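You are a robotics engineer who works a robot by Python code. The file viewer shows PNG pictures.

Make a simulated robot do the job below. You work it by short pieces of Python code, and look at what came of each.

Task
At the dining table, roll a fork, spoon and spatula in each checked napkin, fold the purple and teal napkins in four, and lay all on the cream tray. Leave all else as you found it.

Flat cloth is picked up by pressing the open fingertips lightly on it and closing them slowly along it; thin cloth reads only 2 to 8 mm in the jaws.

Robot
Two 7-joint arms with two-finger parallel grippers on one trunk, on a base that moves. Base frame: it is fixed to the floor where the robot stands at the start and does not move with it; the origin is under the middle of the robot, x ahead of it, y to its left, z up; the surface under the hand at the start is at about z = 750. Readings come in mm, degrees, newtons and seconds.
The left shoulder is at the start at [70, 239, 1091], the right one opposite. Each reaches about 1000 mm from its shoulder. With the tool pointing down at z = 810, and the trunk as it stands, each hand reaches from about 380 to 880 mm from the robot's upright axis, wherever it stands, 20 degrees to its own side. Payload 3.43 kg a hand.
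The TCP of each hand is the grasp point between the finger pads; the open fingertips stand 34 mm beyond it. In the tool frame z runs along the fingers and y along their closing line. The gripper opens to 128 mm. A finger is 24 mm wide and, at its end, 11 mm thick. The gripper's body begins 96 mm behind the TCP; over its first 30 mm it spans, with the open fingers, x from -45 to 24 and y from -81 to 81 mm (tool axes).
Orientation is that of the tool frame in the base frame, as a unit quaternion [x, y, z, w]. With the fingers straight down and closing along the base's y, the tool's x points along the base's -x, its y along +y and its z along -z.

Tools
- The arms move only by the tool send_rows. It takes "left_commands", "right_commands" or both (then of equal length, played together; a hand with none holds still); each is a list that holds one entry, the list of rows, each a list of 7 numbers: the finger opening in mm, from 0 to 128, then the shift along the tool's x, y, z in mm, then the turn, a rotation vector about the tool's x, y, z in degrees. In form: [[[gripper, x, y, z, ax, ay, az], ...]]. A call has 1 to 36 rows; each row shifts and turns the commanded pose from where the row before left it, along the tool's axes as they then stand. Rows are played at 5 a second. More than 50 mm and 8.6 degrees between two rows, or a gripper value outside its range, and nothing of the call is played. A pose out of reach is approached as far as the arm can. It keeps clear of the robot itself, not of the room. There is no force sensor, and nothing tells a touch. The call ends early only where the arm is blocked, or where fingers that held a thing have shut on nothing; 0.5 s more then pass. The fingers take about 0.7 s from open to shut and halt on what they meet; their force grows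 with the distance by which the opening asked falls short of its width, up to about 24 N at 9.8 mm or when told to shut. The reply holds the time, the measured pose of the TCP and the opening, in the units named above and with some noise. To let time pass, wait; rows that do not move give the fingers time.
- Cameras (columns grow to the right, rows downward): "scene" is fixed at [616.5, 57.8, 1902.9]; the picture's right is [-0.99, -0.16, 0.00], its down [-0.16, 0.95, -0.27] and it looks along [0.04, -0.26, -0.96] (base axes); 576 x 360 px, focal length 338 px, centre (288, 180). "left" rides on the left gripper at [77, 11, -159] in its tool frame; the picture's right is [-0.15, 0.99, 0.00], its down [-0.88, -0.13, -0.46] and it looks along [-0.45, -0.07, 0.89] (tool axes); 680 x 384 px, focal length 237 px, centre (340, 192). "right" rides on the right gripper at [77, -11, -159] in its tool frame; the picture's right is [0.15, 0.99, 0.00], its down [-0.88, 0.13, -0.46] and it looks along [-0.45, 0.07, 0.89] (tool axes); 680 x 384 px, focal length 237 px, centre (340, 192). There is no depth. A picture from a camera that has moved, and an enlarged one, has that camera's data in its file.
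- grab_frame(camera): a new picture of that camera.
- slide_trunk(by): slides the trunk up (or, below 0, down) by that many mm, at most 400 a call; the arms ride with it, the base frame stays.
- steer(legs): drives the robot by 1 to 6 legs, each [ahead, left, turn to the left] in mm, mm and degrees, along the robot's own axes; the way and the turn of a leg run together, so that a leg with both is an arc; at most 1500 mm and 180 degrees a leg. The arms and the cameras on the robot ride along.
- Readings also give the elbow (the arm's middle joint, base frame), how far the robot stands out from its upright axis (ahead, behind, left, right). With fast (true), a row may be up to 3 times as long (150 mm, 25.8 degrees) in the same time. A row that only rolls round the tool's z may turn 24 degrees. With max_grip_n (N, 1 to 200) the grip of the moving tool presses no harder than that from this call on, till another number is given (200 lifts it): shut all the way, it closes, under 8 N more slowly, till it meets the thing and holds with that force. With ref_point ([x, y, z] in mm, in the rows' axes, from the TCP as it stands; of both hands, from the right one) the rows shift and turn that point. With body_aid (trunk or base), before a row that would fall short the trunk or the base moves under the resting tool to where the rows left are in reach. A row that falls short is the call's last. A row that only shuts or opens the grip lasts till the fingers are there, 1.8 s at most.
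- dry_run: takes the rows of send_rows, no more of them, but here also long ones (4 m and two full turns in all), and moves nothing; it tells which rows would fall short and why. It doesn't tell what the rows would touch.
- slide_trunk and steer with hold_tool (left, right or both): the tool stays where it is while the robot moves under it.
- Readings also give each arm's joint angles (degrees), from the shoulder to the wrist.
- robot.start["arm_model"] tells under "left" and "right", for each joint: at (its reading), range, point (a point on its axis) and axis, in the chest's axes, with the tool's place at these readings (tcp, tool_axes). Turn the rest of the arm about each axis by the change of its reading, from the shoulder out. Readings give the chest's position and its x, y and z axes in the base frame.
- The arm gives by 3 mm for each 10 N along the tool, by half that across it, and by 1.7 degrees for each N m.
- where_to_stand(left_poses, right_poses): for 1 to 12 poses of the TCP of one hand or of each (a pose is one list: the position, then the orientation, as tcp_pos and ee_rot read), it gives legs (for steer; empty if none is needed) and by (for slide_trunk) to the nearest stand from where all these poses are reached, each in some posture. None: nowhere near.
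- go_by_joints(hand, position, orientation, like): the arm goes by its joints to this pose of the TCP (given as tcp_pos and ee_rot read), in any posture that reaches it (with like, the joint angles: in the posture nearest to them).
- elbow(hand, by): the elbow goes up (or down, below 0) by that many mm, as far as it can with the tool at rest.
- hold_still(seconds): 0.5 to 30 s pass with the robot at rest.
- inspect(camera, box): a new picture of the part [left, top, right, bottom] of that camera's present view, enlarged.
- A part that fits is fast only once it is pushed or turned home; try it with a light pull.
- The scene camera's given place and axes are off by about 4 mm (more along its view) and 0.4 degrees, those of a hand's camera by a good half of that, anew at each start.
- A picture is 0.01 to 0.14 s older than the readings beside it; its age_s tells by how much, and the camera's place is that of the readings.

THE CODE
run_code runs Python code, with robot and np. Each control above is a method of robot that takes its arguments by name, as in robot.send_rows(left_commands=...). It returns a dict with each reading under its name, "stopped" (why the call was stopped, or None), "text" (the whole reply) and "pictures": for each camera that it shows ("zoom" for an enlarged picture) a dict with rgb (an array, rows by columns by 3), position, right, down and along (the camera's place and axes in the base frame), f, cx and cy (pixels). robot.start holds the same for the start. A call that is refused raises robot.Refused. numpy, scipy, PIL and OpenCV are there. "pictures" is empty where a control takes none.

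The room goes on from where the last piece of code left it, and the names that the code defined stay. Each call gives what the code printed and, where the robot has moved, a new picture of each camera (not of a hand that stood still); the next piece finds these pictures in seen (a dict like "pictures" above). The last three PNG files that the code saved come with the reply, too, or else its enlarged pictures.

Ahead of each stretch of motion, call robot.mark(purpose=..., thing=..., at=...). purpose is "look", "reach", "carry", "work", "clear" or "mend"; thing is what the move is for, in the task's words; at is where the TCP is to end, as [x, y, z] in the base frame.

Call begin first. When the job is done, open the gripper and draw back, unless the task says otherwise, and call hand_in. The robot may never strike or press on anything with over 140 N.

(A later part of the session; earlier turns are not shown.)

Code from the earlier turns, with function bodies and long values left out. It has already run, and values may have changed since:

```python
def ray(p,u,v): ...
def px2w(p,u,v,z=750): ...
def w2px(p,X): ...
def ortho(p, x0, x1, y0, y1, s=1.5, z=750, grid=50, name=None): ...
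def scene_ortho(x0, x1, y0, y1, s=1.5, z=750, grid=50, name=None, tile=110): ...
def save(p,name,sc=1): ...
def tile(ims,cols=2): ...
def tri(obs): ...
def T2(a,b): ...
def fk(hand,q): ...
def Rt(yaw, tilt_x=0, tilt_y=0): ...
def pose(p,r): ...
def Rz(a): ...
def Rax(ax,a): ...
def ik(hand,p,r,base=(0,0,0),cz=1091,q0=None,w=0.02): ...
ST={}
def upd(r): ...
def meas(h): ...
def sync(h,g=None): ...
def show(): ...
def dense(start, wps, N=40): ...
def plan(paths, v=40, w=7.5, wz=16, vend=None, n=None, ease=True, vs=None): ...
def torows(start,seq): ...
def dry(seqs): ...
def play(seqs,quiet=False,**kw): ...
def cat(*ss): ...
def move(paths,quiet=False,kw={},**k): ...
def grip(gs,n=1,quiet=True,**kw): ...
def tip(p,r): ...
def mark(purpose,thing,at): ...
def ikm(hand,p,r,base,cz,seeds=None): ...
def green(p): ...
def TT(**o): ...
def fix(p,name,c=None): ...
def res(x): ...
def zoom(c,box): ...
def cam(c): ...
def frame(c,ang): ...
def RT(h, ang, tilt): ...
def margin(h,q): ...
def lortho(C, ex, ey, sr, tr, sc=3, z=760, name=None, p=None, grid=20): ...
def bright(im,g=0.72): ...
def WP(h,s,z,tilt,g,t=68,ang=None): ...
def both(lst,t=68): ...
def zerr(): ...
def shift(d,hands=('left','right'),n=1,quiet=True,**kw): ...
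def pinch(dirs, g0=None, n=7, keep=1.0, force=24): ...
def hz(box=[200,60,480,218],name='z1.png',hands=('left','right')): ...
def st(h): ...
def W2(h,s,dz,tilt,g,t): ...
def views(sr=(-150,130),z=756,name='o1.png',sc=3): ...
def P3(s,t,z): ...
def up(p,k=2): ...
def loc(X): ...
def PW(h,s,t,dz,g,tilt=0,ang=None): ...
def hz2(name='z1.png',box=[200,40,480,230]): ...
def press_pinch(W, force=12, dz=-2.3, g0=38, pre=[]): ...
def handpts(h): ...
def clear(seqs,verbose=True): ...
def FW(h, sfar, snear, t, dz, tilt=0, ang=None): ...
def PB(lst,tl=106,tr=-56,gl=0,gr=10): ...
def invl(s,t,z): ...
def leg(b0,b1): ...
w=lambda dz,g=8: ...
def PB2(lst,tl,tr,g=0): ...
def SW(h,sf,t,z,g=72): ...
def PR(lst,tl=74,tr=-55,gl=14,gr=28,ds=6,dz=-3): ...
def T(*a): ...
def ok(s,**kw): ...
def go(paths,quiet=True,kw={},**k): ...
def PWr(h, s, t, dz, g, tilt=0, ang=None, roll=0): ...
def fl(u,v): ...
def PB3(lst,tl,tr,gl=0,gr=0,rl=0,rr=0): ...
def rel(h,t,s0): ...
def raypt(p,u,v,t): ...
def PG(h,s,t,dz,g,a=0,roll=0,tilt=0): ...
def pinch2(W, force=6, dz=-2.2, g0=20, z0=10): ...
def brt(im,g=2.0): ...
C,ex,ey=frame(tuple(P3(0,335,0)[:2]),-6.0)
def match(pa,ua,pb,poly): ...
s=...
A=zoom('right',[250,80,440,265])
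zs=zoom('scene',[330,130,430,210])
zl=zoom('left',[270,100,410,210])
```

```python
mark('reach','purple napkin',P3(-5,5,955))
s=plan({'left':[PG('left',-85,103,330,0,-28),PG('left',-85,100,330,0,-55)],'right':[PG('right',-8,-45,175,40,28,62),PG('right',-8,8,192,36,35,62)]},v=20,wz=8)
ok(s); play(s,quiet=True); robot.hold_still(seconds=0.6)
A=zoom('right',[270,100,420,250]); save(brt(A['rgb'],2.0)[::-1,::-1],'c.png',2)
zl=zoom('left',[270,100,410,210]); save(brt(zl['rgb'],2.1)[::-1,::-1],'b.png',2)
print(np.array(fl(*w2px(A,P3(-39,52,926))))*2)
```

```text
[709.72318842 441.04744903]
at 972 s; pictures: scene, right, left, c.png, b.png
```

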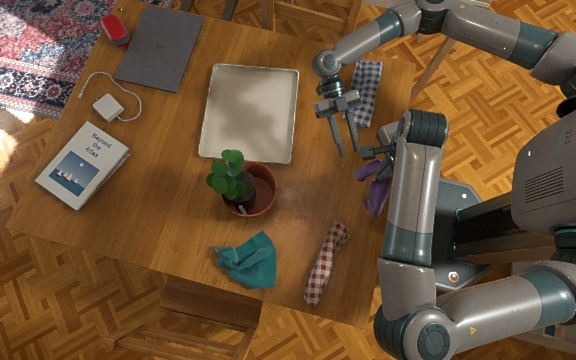

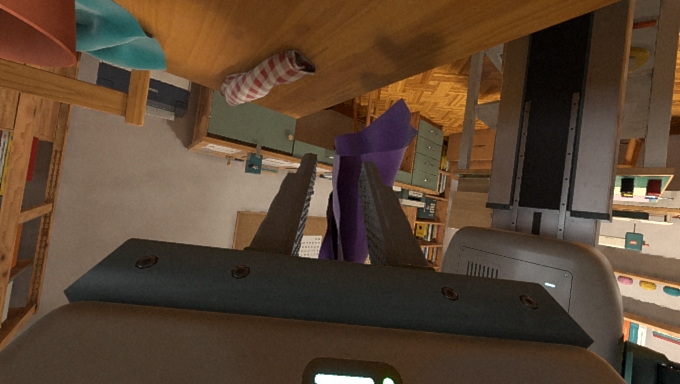

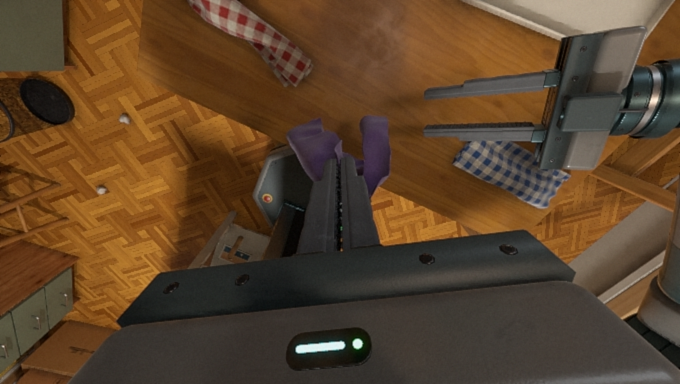

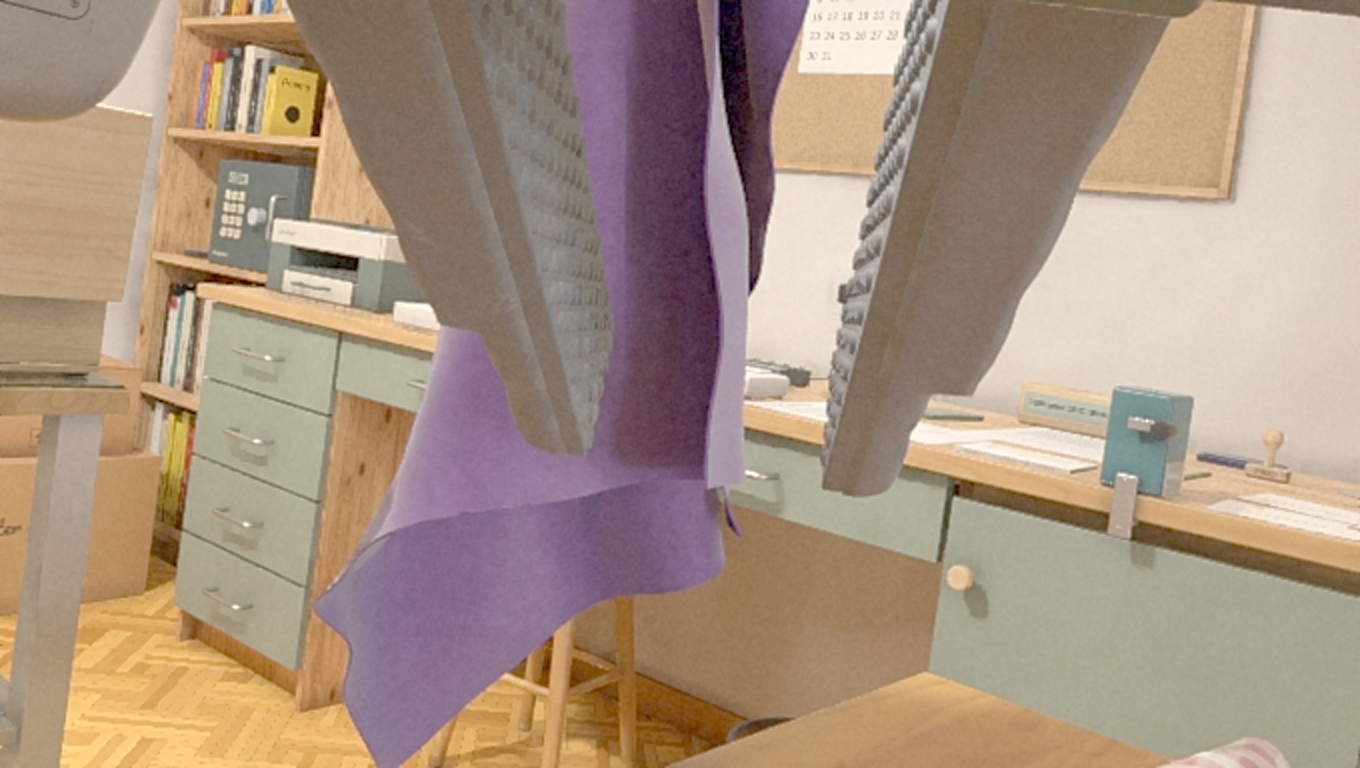

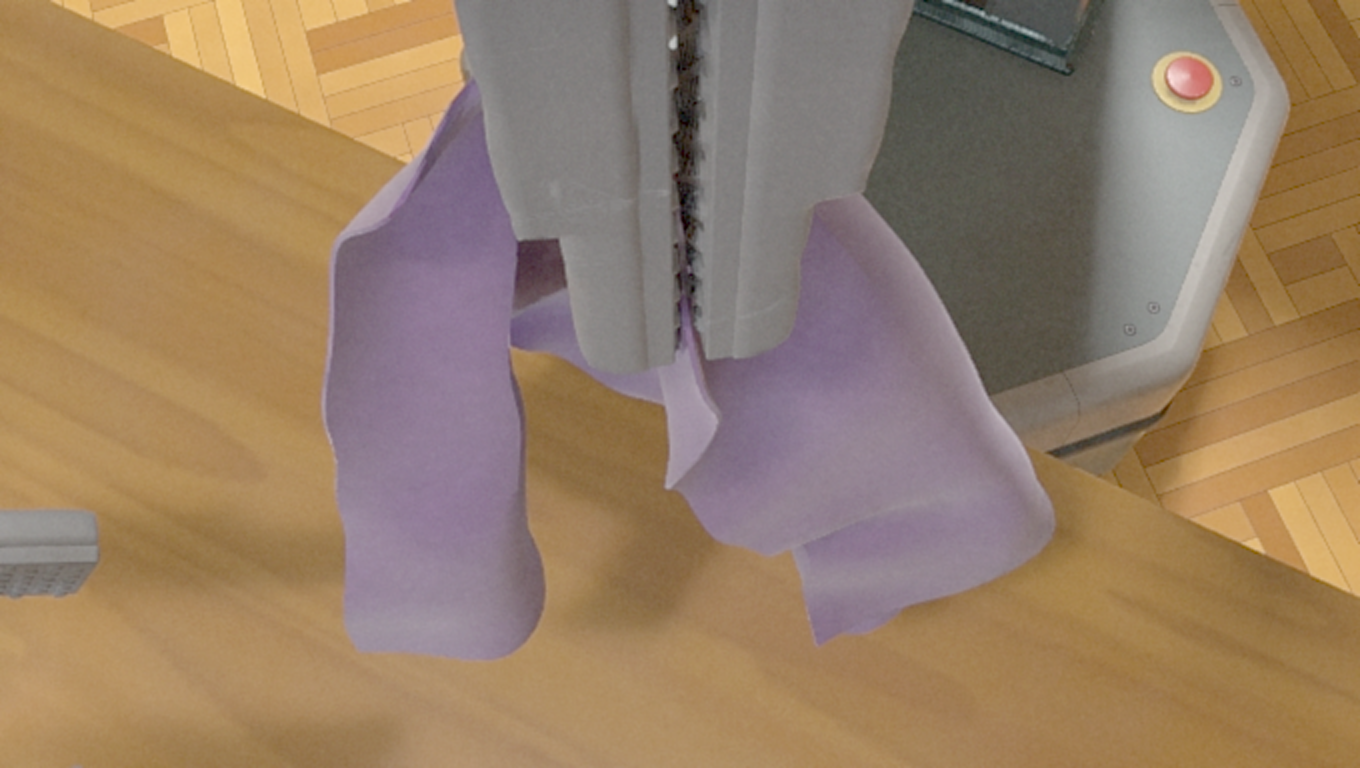

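```python
X=T((zl,*fl(357/2,651/2)),(A,*fl(708/2,487/2)))
d=np.array([-np.sin(np.radians(35)),np.cos(np.radians(35))]); q=X[:2]+19*d+np.array([1.5,1])
s=plan({'right':[PG('right',q[0],q[1],X[2]+9,34,35,62)]},v=18)
s2={'right':[(s['right'][-1][0],s['right'][-1][1],g) for g in (20,8,0,0,0)]}
play(ok(cat(s,s2)),quiet=True,max_grip_n=12); print(q,ST['right_opening'])
if ST['right_opening']>1.2:
    mark('work','purple napkin',P3(-110,-95,1060))
    s=plan({'left':[PG('left',-95,102,315,0,-35),PG('left',-110,100,275,0,0)],'right':[PG('right',-60,0,200,0,22,55),PG('right',-110,-92,275,0,0,40)]},v=24,wz=8)
    ok(s); play(s,quiet=True); robot.hold_still(seconds=0.5); print(ST['left_opening'],ST['right_opening'])
zs=zoom('scene',[340,110,440,210]); save(brt(zs['rgb'],1.7),'a.png',2)
```

```text
[-37.4  49.  167.2] [1.5 1.5]
[-46.79795229  65.56388884] 1.7
2.3 1.7
at 979 s; pictures: scene, right, left, a.png
```

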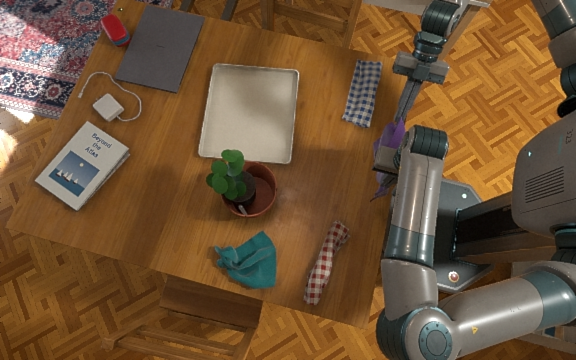

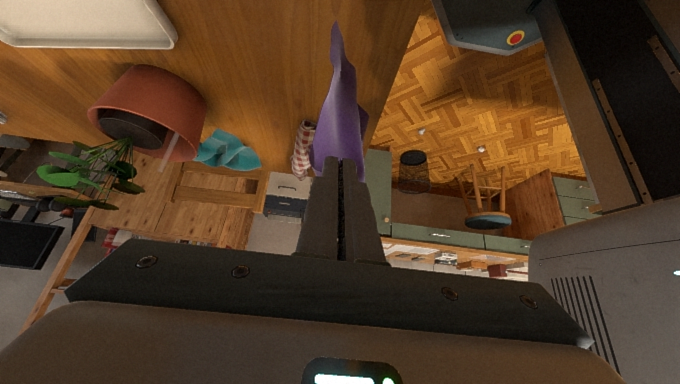

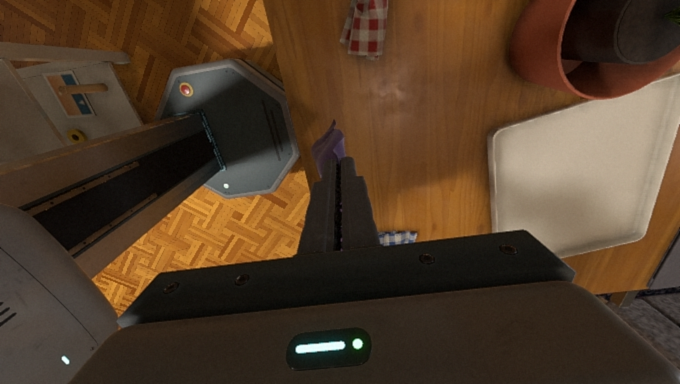

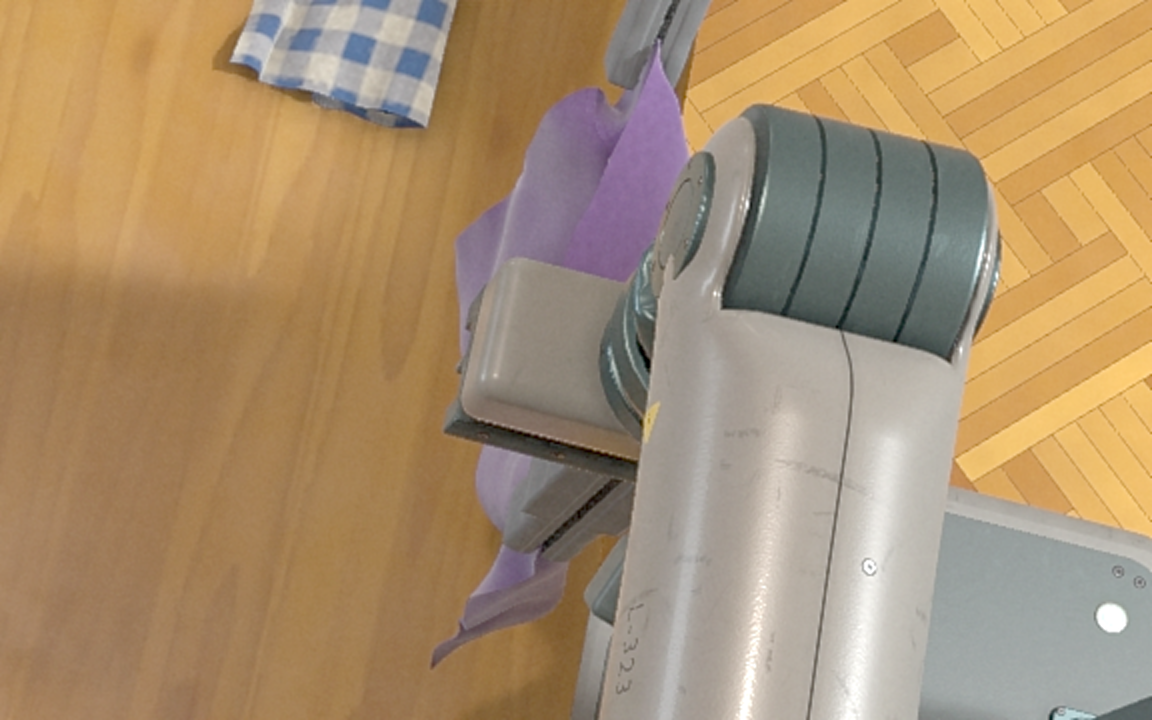

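```python
pl=cam('left'); pr=cam('right')
zl=zoom('left',[300,105,380,185]); zr=zoom('right',[280,10,400,200])
save(brt(zl['rgb'],2.1),'b.png',2); save(brt(zr['rgb'],2.0)[::-1,::-1],'c.png',2)
T((pl,334.5,120),(zs,432/2,667/2)); T((pr,337,20),(zs,457/2,245/2))
```

```text
[-118.4  111.    81.6] [1.5 1.5]
[-89.3 -92.9  77. ] [1.4 1.4]
at 980 s; pictures: b.png, c.png
```

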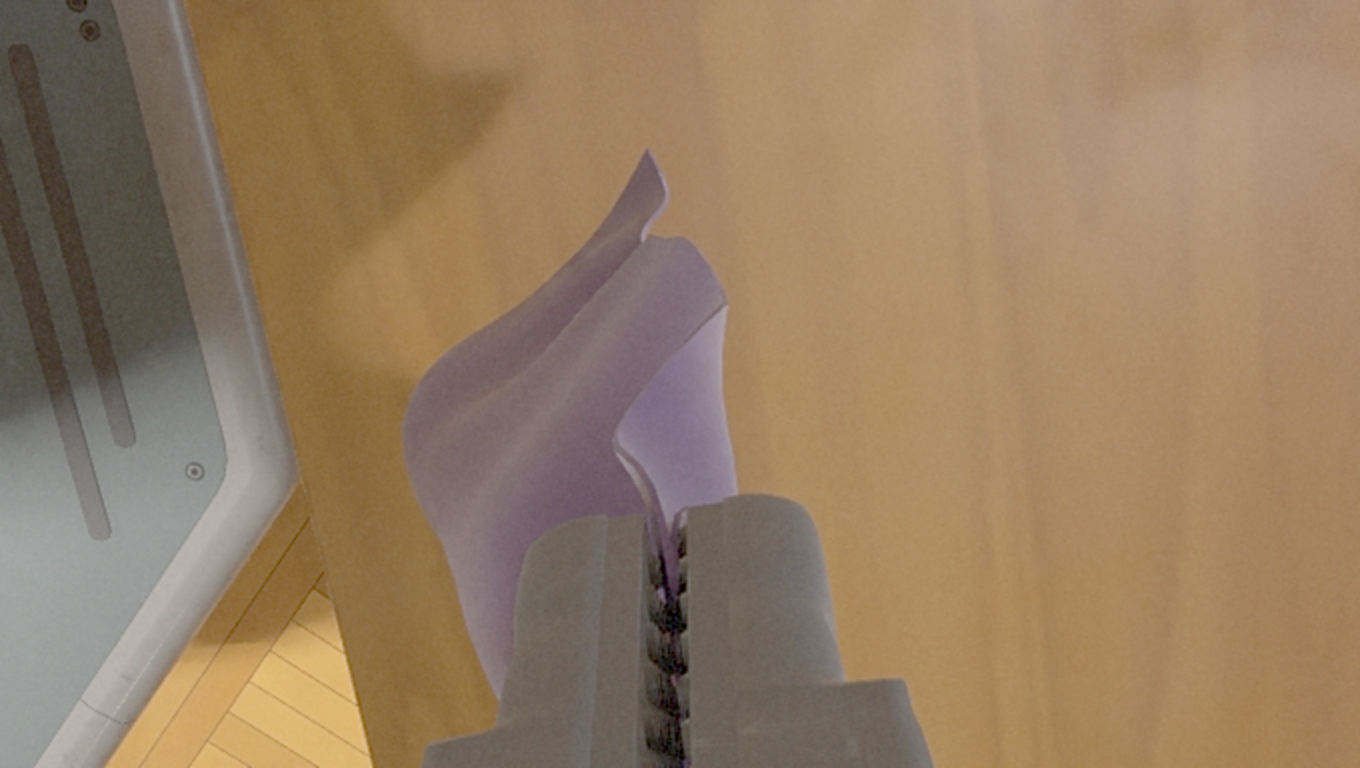

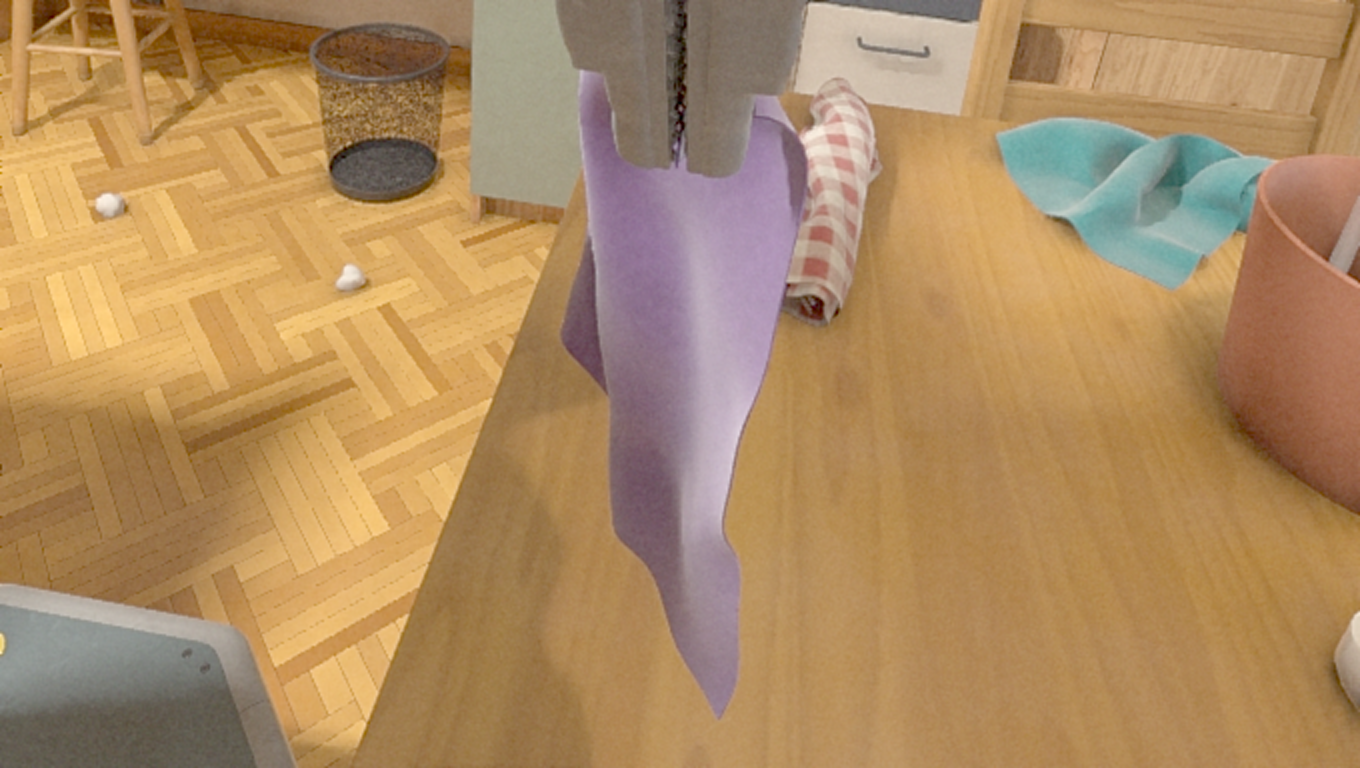

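```python
mark('work','purple napkin',P3(125,50,880))
Lp=[(-30,240,0),(12,205,-2),(45,172,-5),(88,132,-8),(122,98,-8)]
s=plan({'left':[PG('left',a,51,z,0,0,0,tl) for a,z,tl in Lp],'right':[PG('right',a-4,-157,z+10,0,0,36,tl) for a,z,tl in Lp]},vs=[32,22,20,20,16])
ok(s); clear(s); play(s,quiet=True); print(ST['left_opening'],ST['right_opening'])
im=lortho(C,ex,ey,(-60,200),(-220,120),3,752); save(brt(im,1.15),'o1.png')
save(tile([brt(zoom(h,[130,0,550,270])['rgb'],1.8) for h in('left','right')]),'z1.png')
```

```text
{'left': {'pot': 70, 'leaves': 43, 'body_z': 217}, 'right': {'pot': 253, 'leaves': 270, 'body_z': 181}}
2.3 1.7
at 984 s; pictures: scene, right, left, o1.png, z1.png
```

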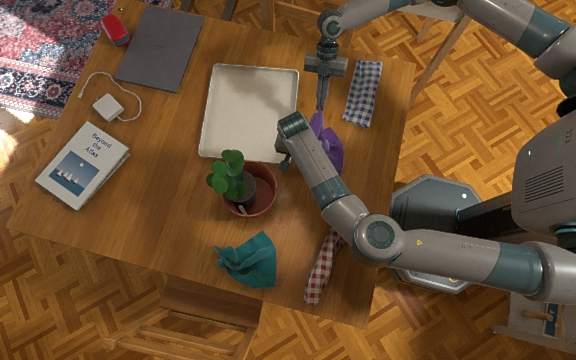

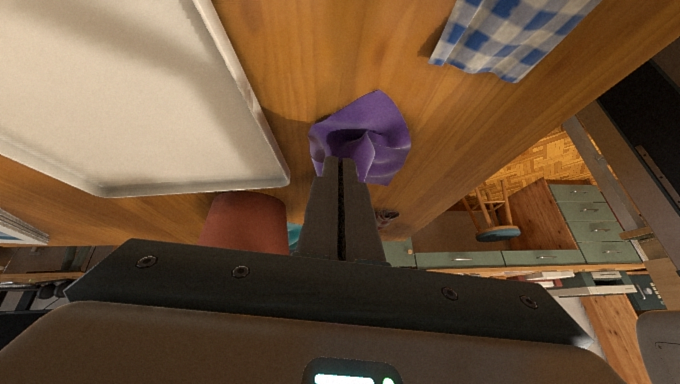

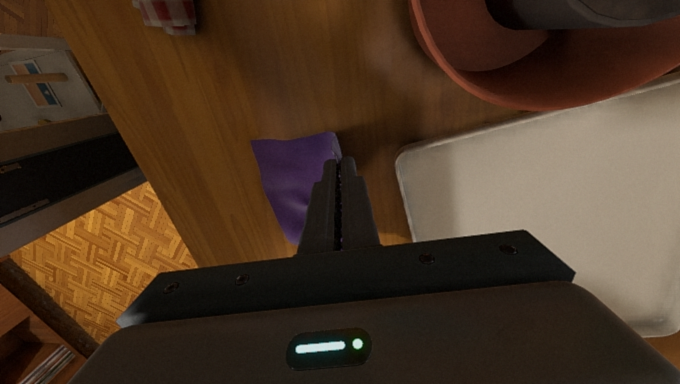

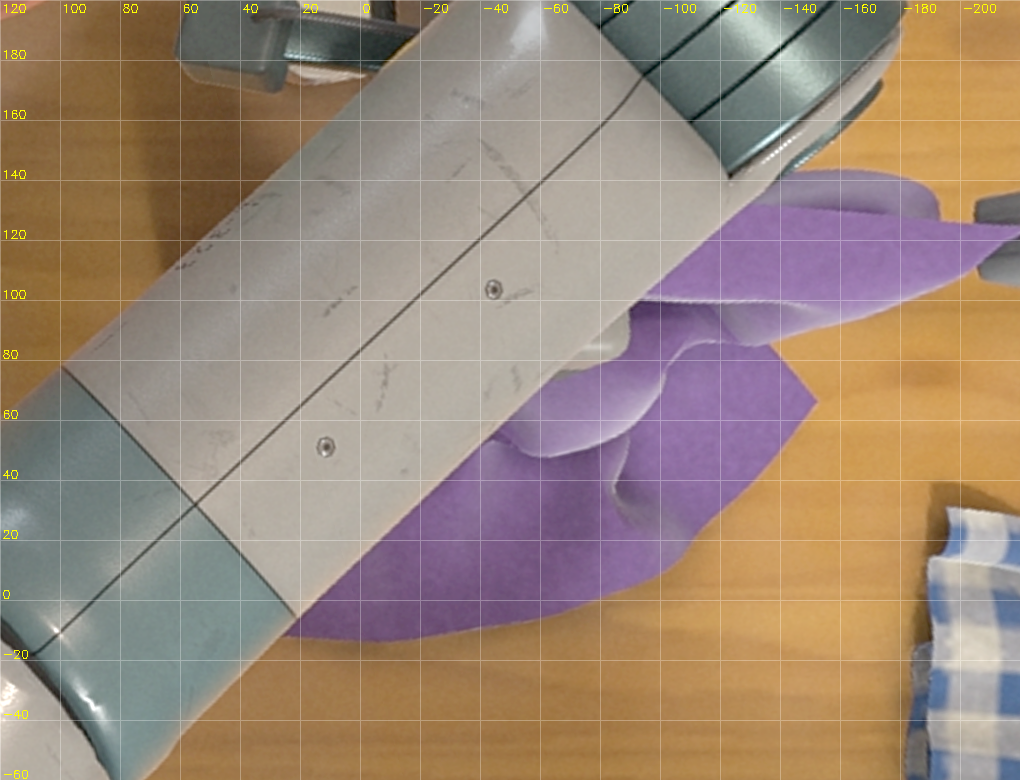

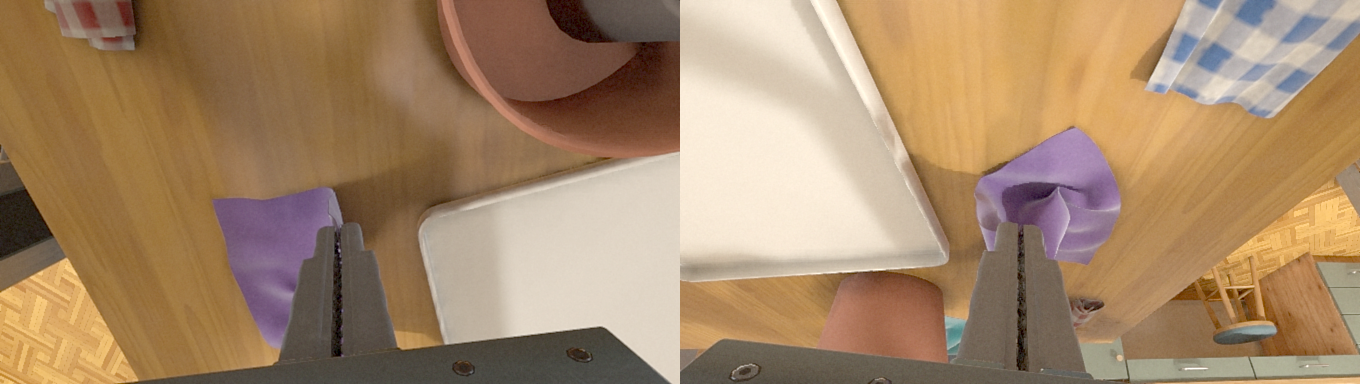

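```python
mark('mend','purple napkin',P3(115,75,1040))
s=plan({'left':[PG('left',105,58,170,0,0,0,-4),PG('left',115,76,262,0,0,0,0)],'right':[PG('right',103,-156,178,0,0,36,-4),PG('right',115,-150,268,0,0,36,0)]},v=26)
ok(s); clear(s); play(s,quiet=True); robot.hold_still(seconds=0.5); print(ST['left_opening'],ST['right_opening'])
zs=zoom('scene',[270,70,370,190]); save(brt(zs['rgb'],1.7),'a.png',2)
zl=zoom('left',[270,70,410,230]); zr=zoom('right',[260,0,420,230])
save(brt(zl['rgb'],2.1),'b.png',2); save(brt(zr['rgb'],2.0)[::-1,::-1],'c.png',2)
```

```text
{'left': {'pot': 71, 'leaves': 52, 'body_z': 231}, 'right': {'pot': 253, 'leaves': 265, 'body_z': 195}}
2.3 1.7
at 987 s; pictures: scene, right, left, a.png, b.png, c.png
```

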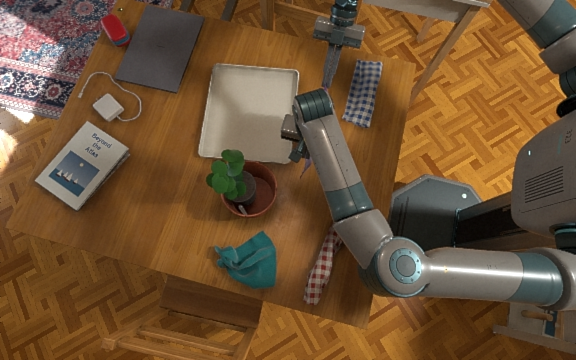

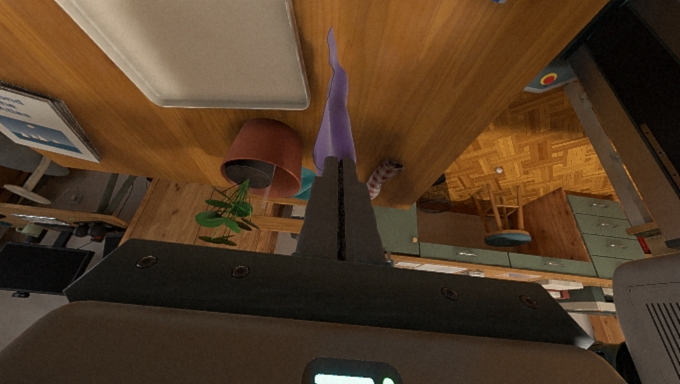

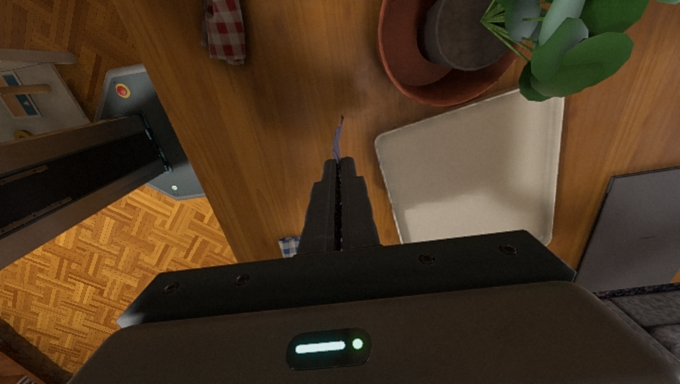

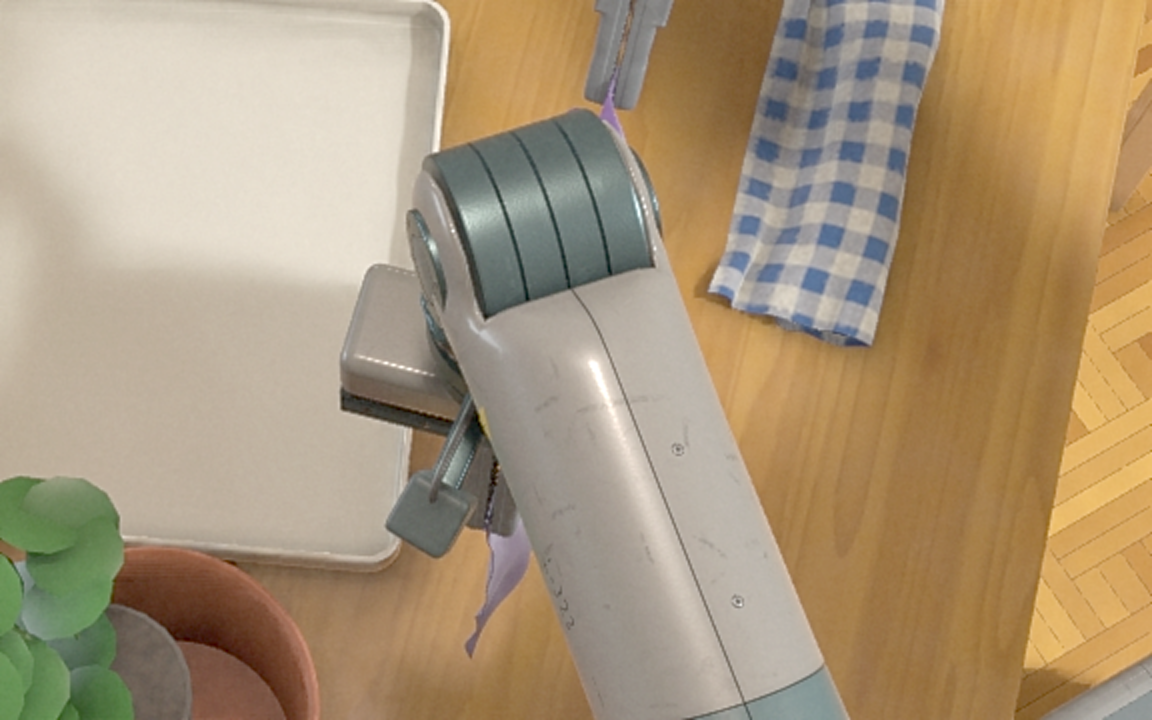

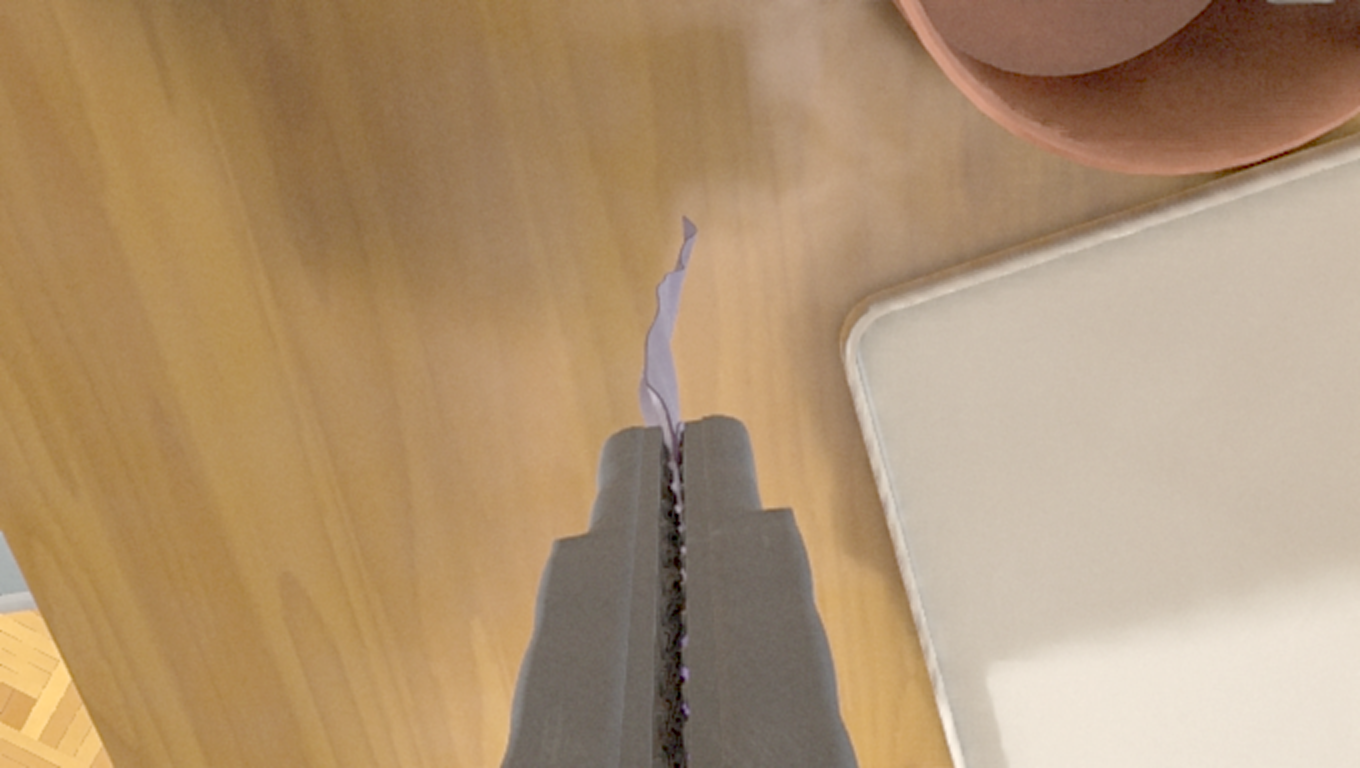

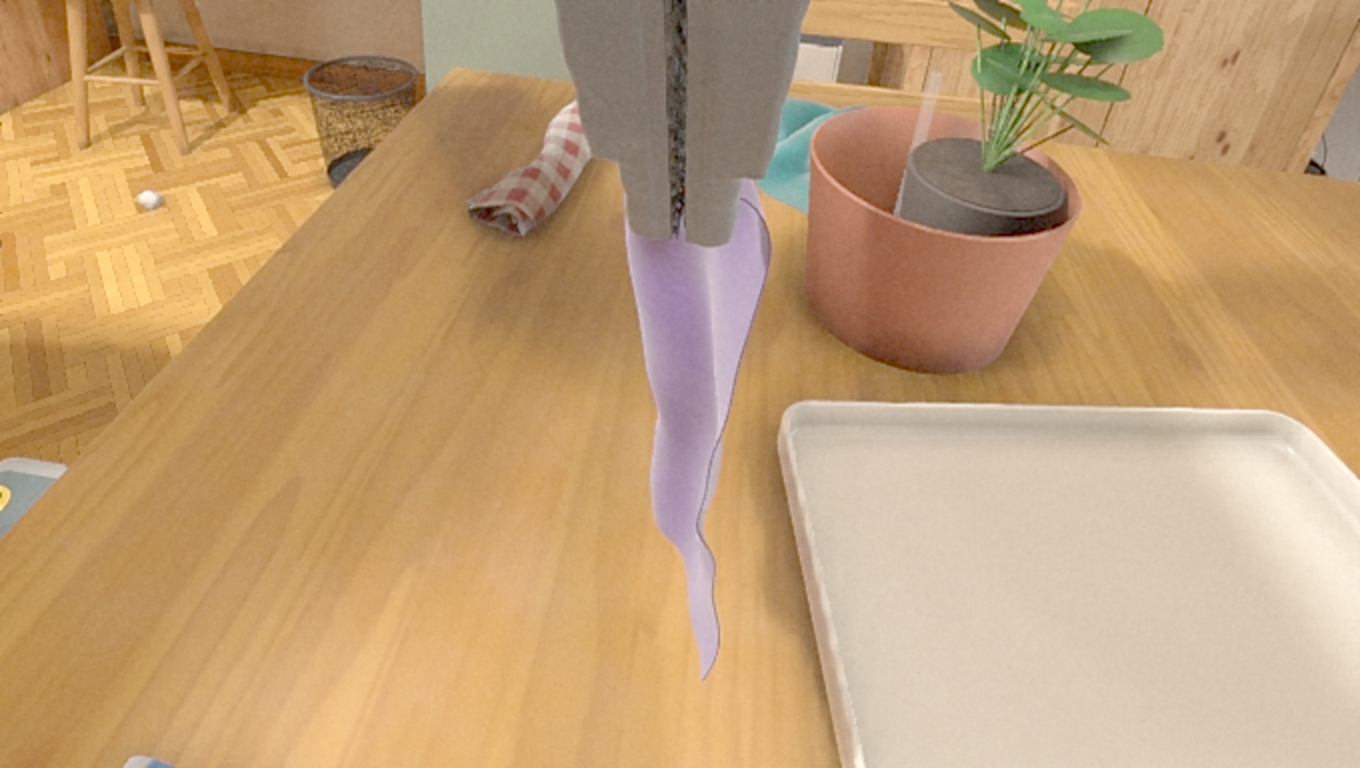

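```python
XB=T((zl,684/2,217/2),(zs,470/2,657/2))
L=262-XB[2]; print(L)
go({'left':[PG('left',118,82,250,0,0,0,0)],'right':[PG('right',118,-148,256,0,0,-4,0)]},v=20); robot.hold_still(seconds=0.5)
zl=zoom('left',[270,70,410,230]); zr=zoom('right',[260,40,420,230])
save(tile([brt(zl['rgb'],2.1),brt(zr['rgb'],2.0)]),'b.png'); print(ST['left_opening'],ST['right_opening'])
```

```text
[115.9  81.2  30.7] [2.6 2.6]
231.3
2.3 1.7
at 991 s; pictures: scene, right, left, b.png
```

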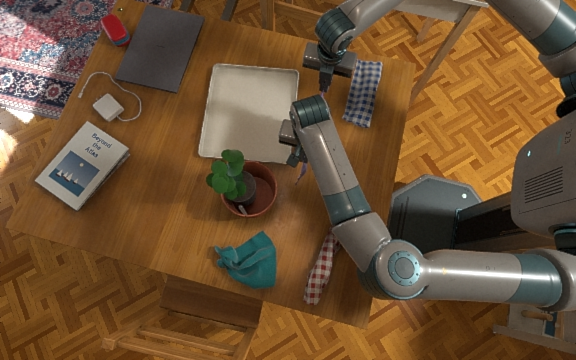

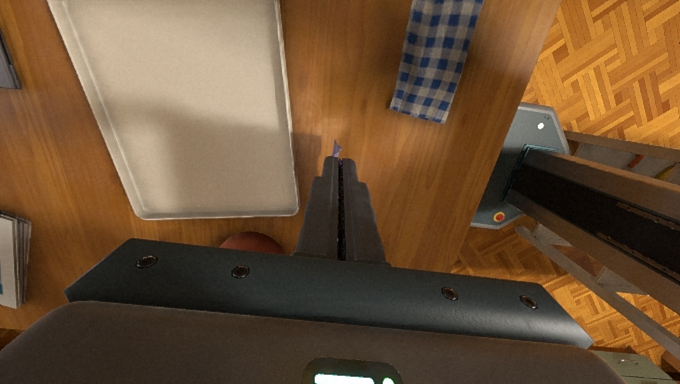

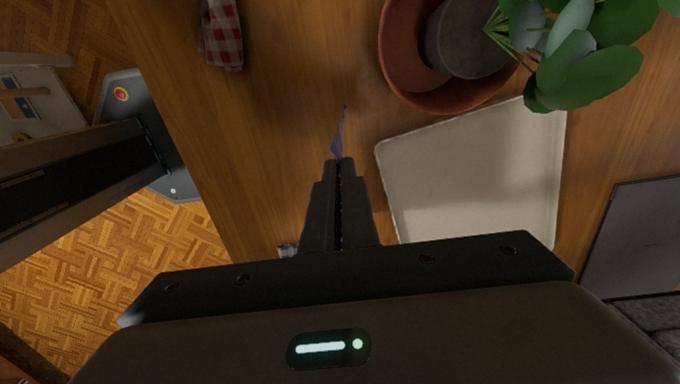

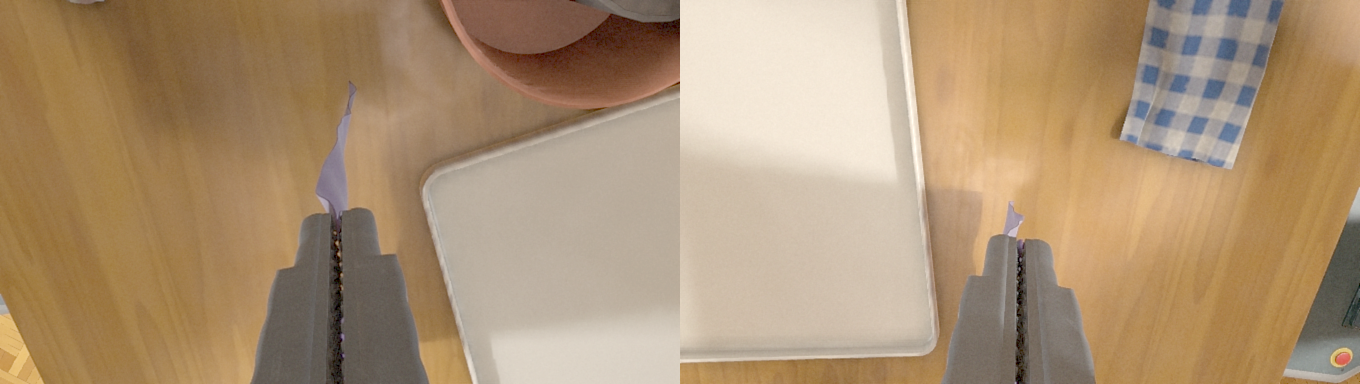

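```python
mark('work','purple napkin',P3(-136,84,795))
Lp=[(100,232,2),(66,218,6),(0,198,12),(-64,150,18),(-112,82,24),(-131,28,26),(-138,13,26)]
s=plan({'left':[PG('left',a,88,z,0,0,0,tl) for a,z,tl in Lp],'right':[PG('right',a-4,-142,z+4*z/230,0,0,-2,tl) for a,z,tl in Lp]},vs=[16,20,28,30,28,20,10])
ok(s); play(s,quiet=True); print(ST['left_opening'],ST['right_opening'])
im=lortho(C,ex,ey,(-200,160),(-210,160),2.6,752); save(brt(im,1.15),'o1.png')
```

```text
2.3 1.7
at 996 s; pictures: scene, right, left, o1.png
```

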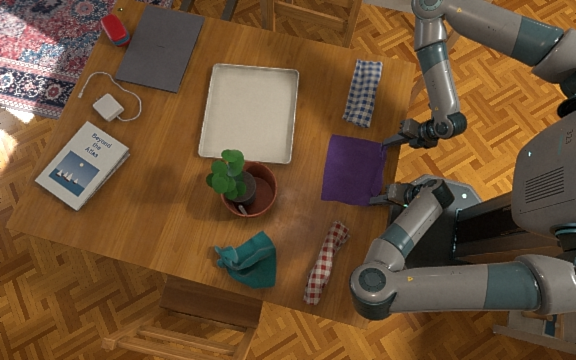

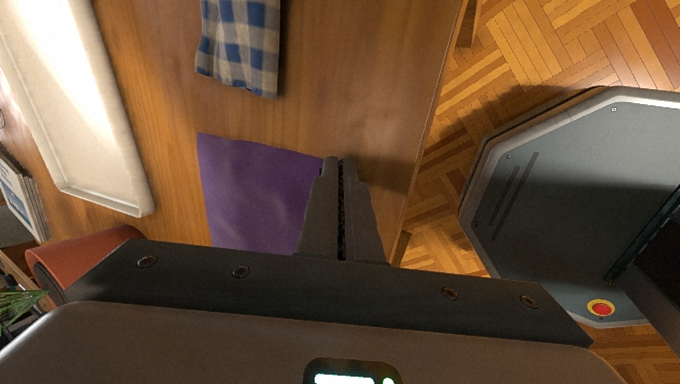

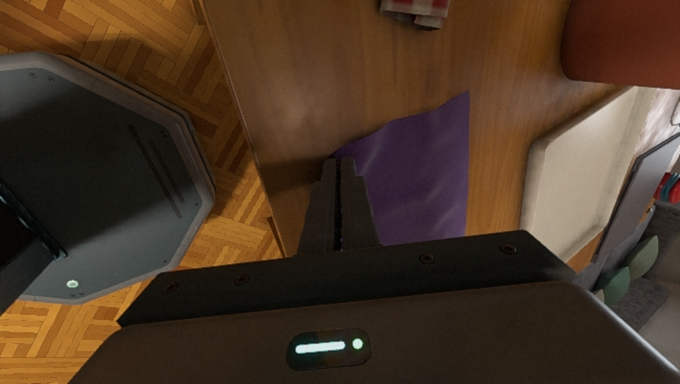

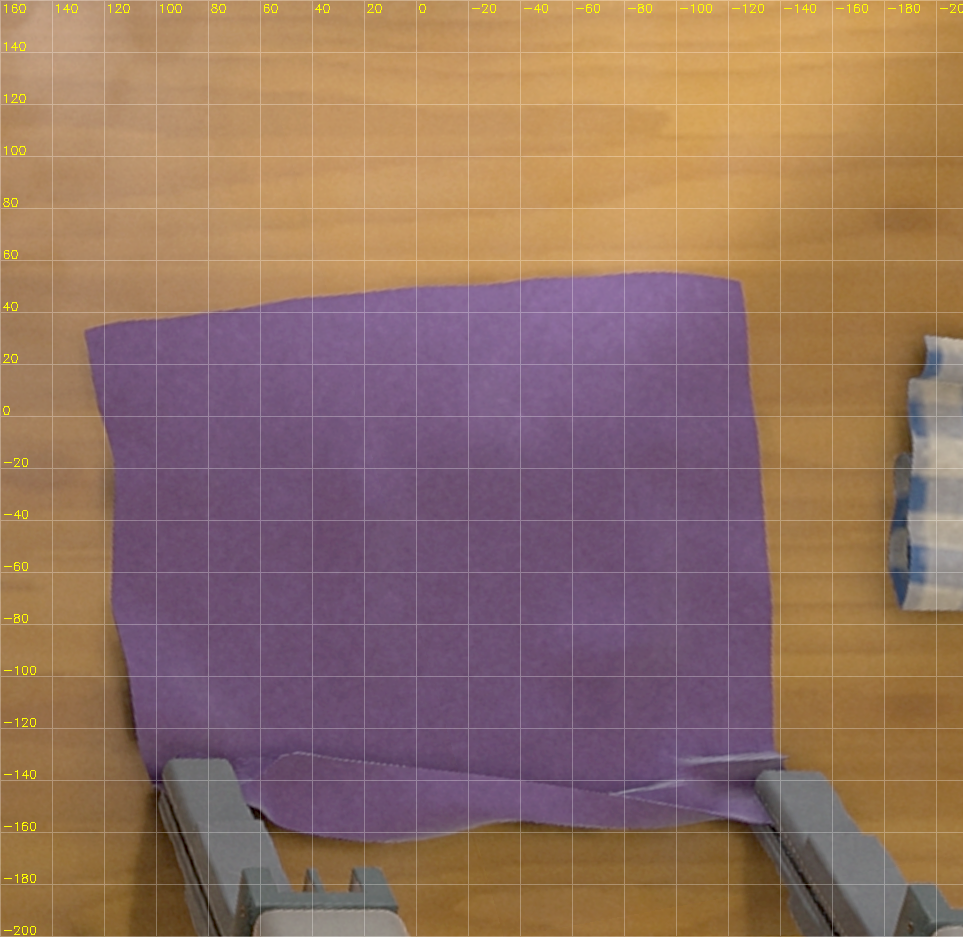

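```python
mark('work','purple napkin',P3(-7,112,795))
Ll=[(-126,92,44,12),(-92,98,66,-4),(-48,105,54,-20),(-20,110,26,-32),(-14,111,16,-34)]
Lr=[(-126,-138,54,12),(-78,-132,86,-4),(-16,-124,64,-20),(18,-119,28,-32),(25,-118,16,-34)]
s=plan({'left':[PG('left',a,b,z,0,0,0,tl) for a,b,z,tl in Ll],'right':[PG('right',a,b,z,0,0,0,tl) for a,b,z,tl in Lr]},v=22)
ok(s); clear(s); play(s,quiet=True); print(ST['left_opening'],ST['right_opening'])
im=lortho(C,ex,ey,(-160,120),(-210,160),2.6,752); save(brt(im,1.15),'o1.png')
save(tile([brt(zoom(h,[200,80,480,260])['rgb'],2.0) for h in('left','right')]),'z1.png')
```

```text
{'left': {'pot': 22, 'leaves': 63, 'body_z': 78}, 'right': {'pot': 185, 'leaves': 175, 'body_z': 75}}
2.3 1.7
at 1000 s; pictures: scene, right, left, o1.png, z1.png
```

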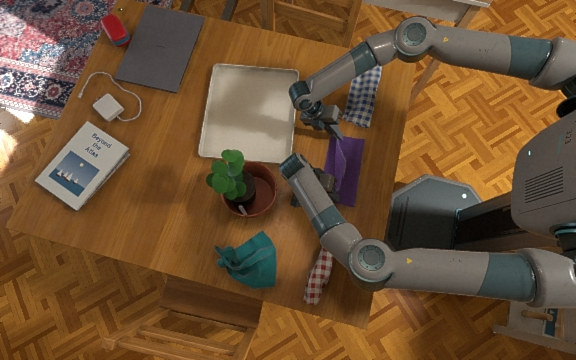

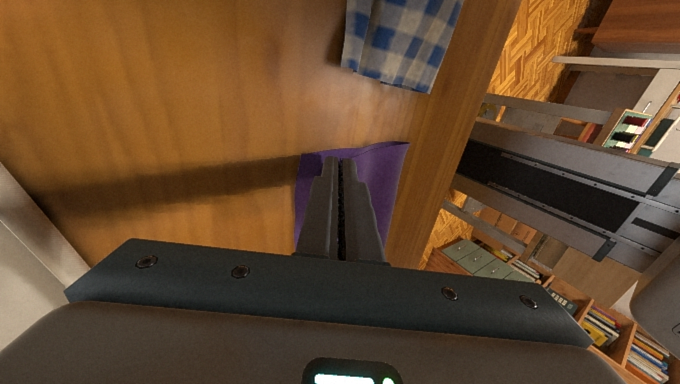

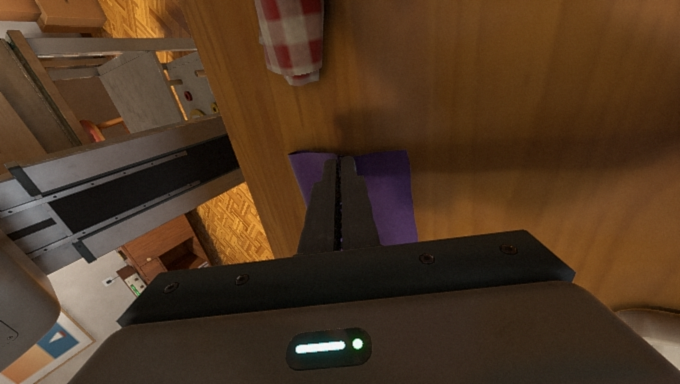

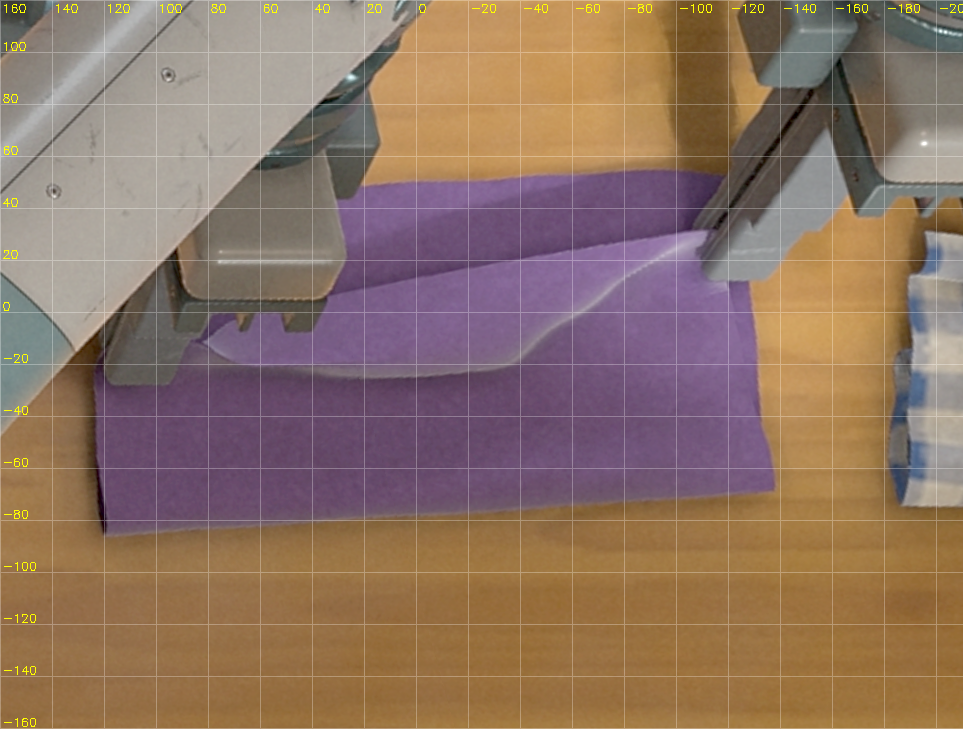

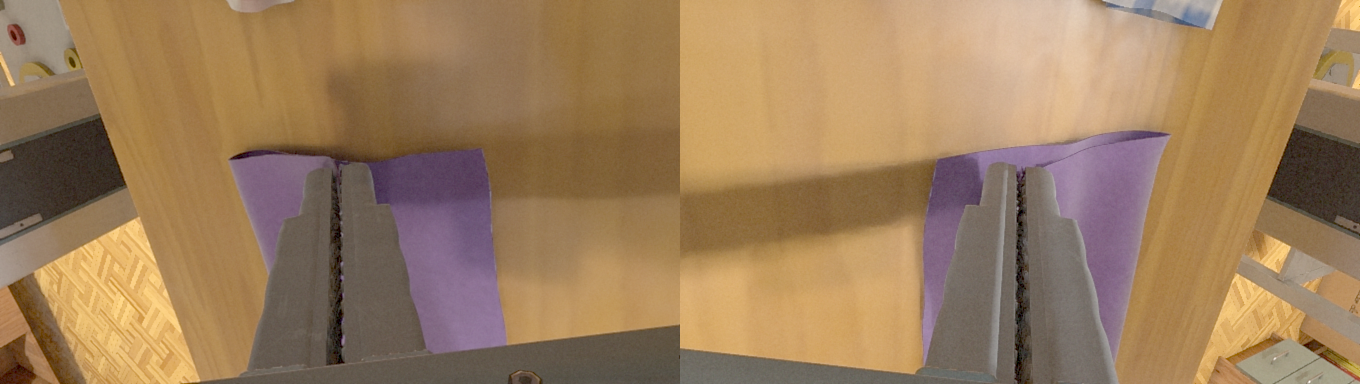

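```python
s=plan({'left':[PG('left',-12,112,7,0,0,0,-30)],'right':[PG('right',30,-118,7,0,0,0,-34)]},v=8)
s2={'left':[PG('left',-10,112,9,10,0,0,-29),PG('left',-4,112,12,22,0,0,-26)],'right':[PG('right',32,-118,8,10,0,0,-34),PG('right',38,-118,11,18,0,0,-33)]}
play(ok(cat(s,s2)),quiet=True)
s=plan({'left':[PG('left',4,113,30,30,0,0,-18),PG('left',0,118,62,30,0,0,0)],'right':[PG('right',52,-120,28,24,0,0,-24),PG('right',30,-125,62,30,0,0,0)]},v=22)
ok(s); clear(s); play(s,quiet=True)
a=lortho(C,ex,ey,(-110,90),(-20,160),3.6,754,p=cam('left'),grid=10); b=lortho(C,ex,ey,(-110,90),(-160,20),3.6,754,p=cam('right'),grid=10); save(brt(tile([a,b]),1.2),'o2.png')
im=lortho(C,ex,ey,(-160,120),(-210,160),2.6,752); save(brt(im,1.15),'o1.png')
```

```text
{'left': {'pot': 45, 'leaves': 100, 'body_z': 110}, 'right': {'pot': 185, 'leaves': 177, 'body_z': 90}}
at 1003 s; pictures: scene, right, left, o2.png, o1.png
```

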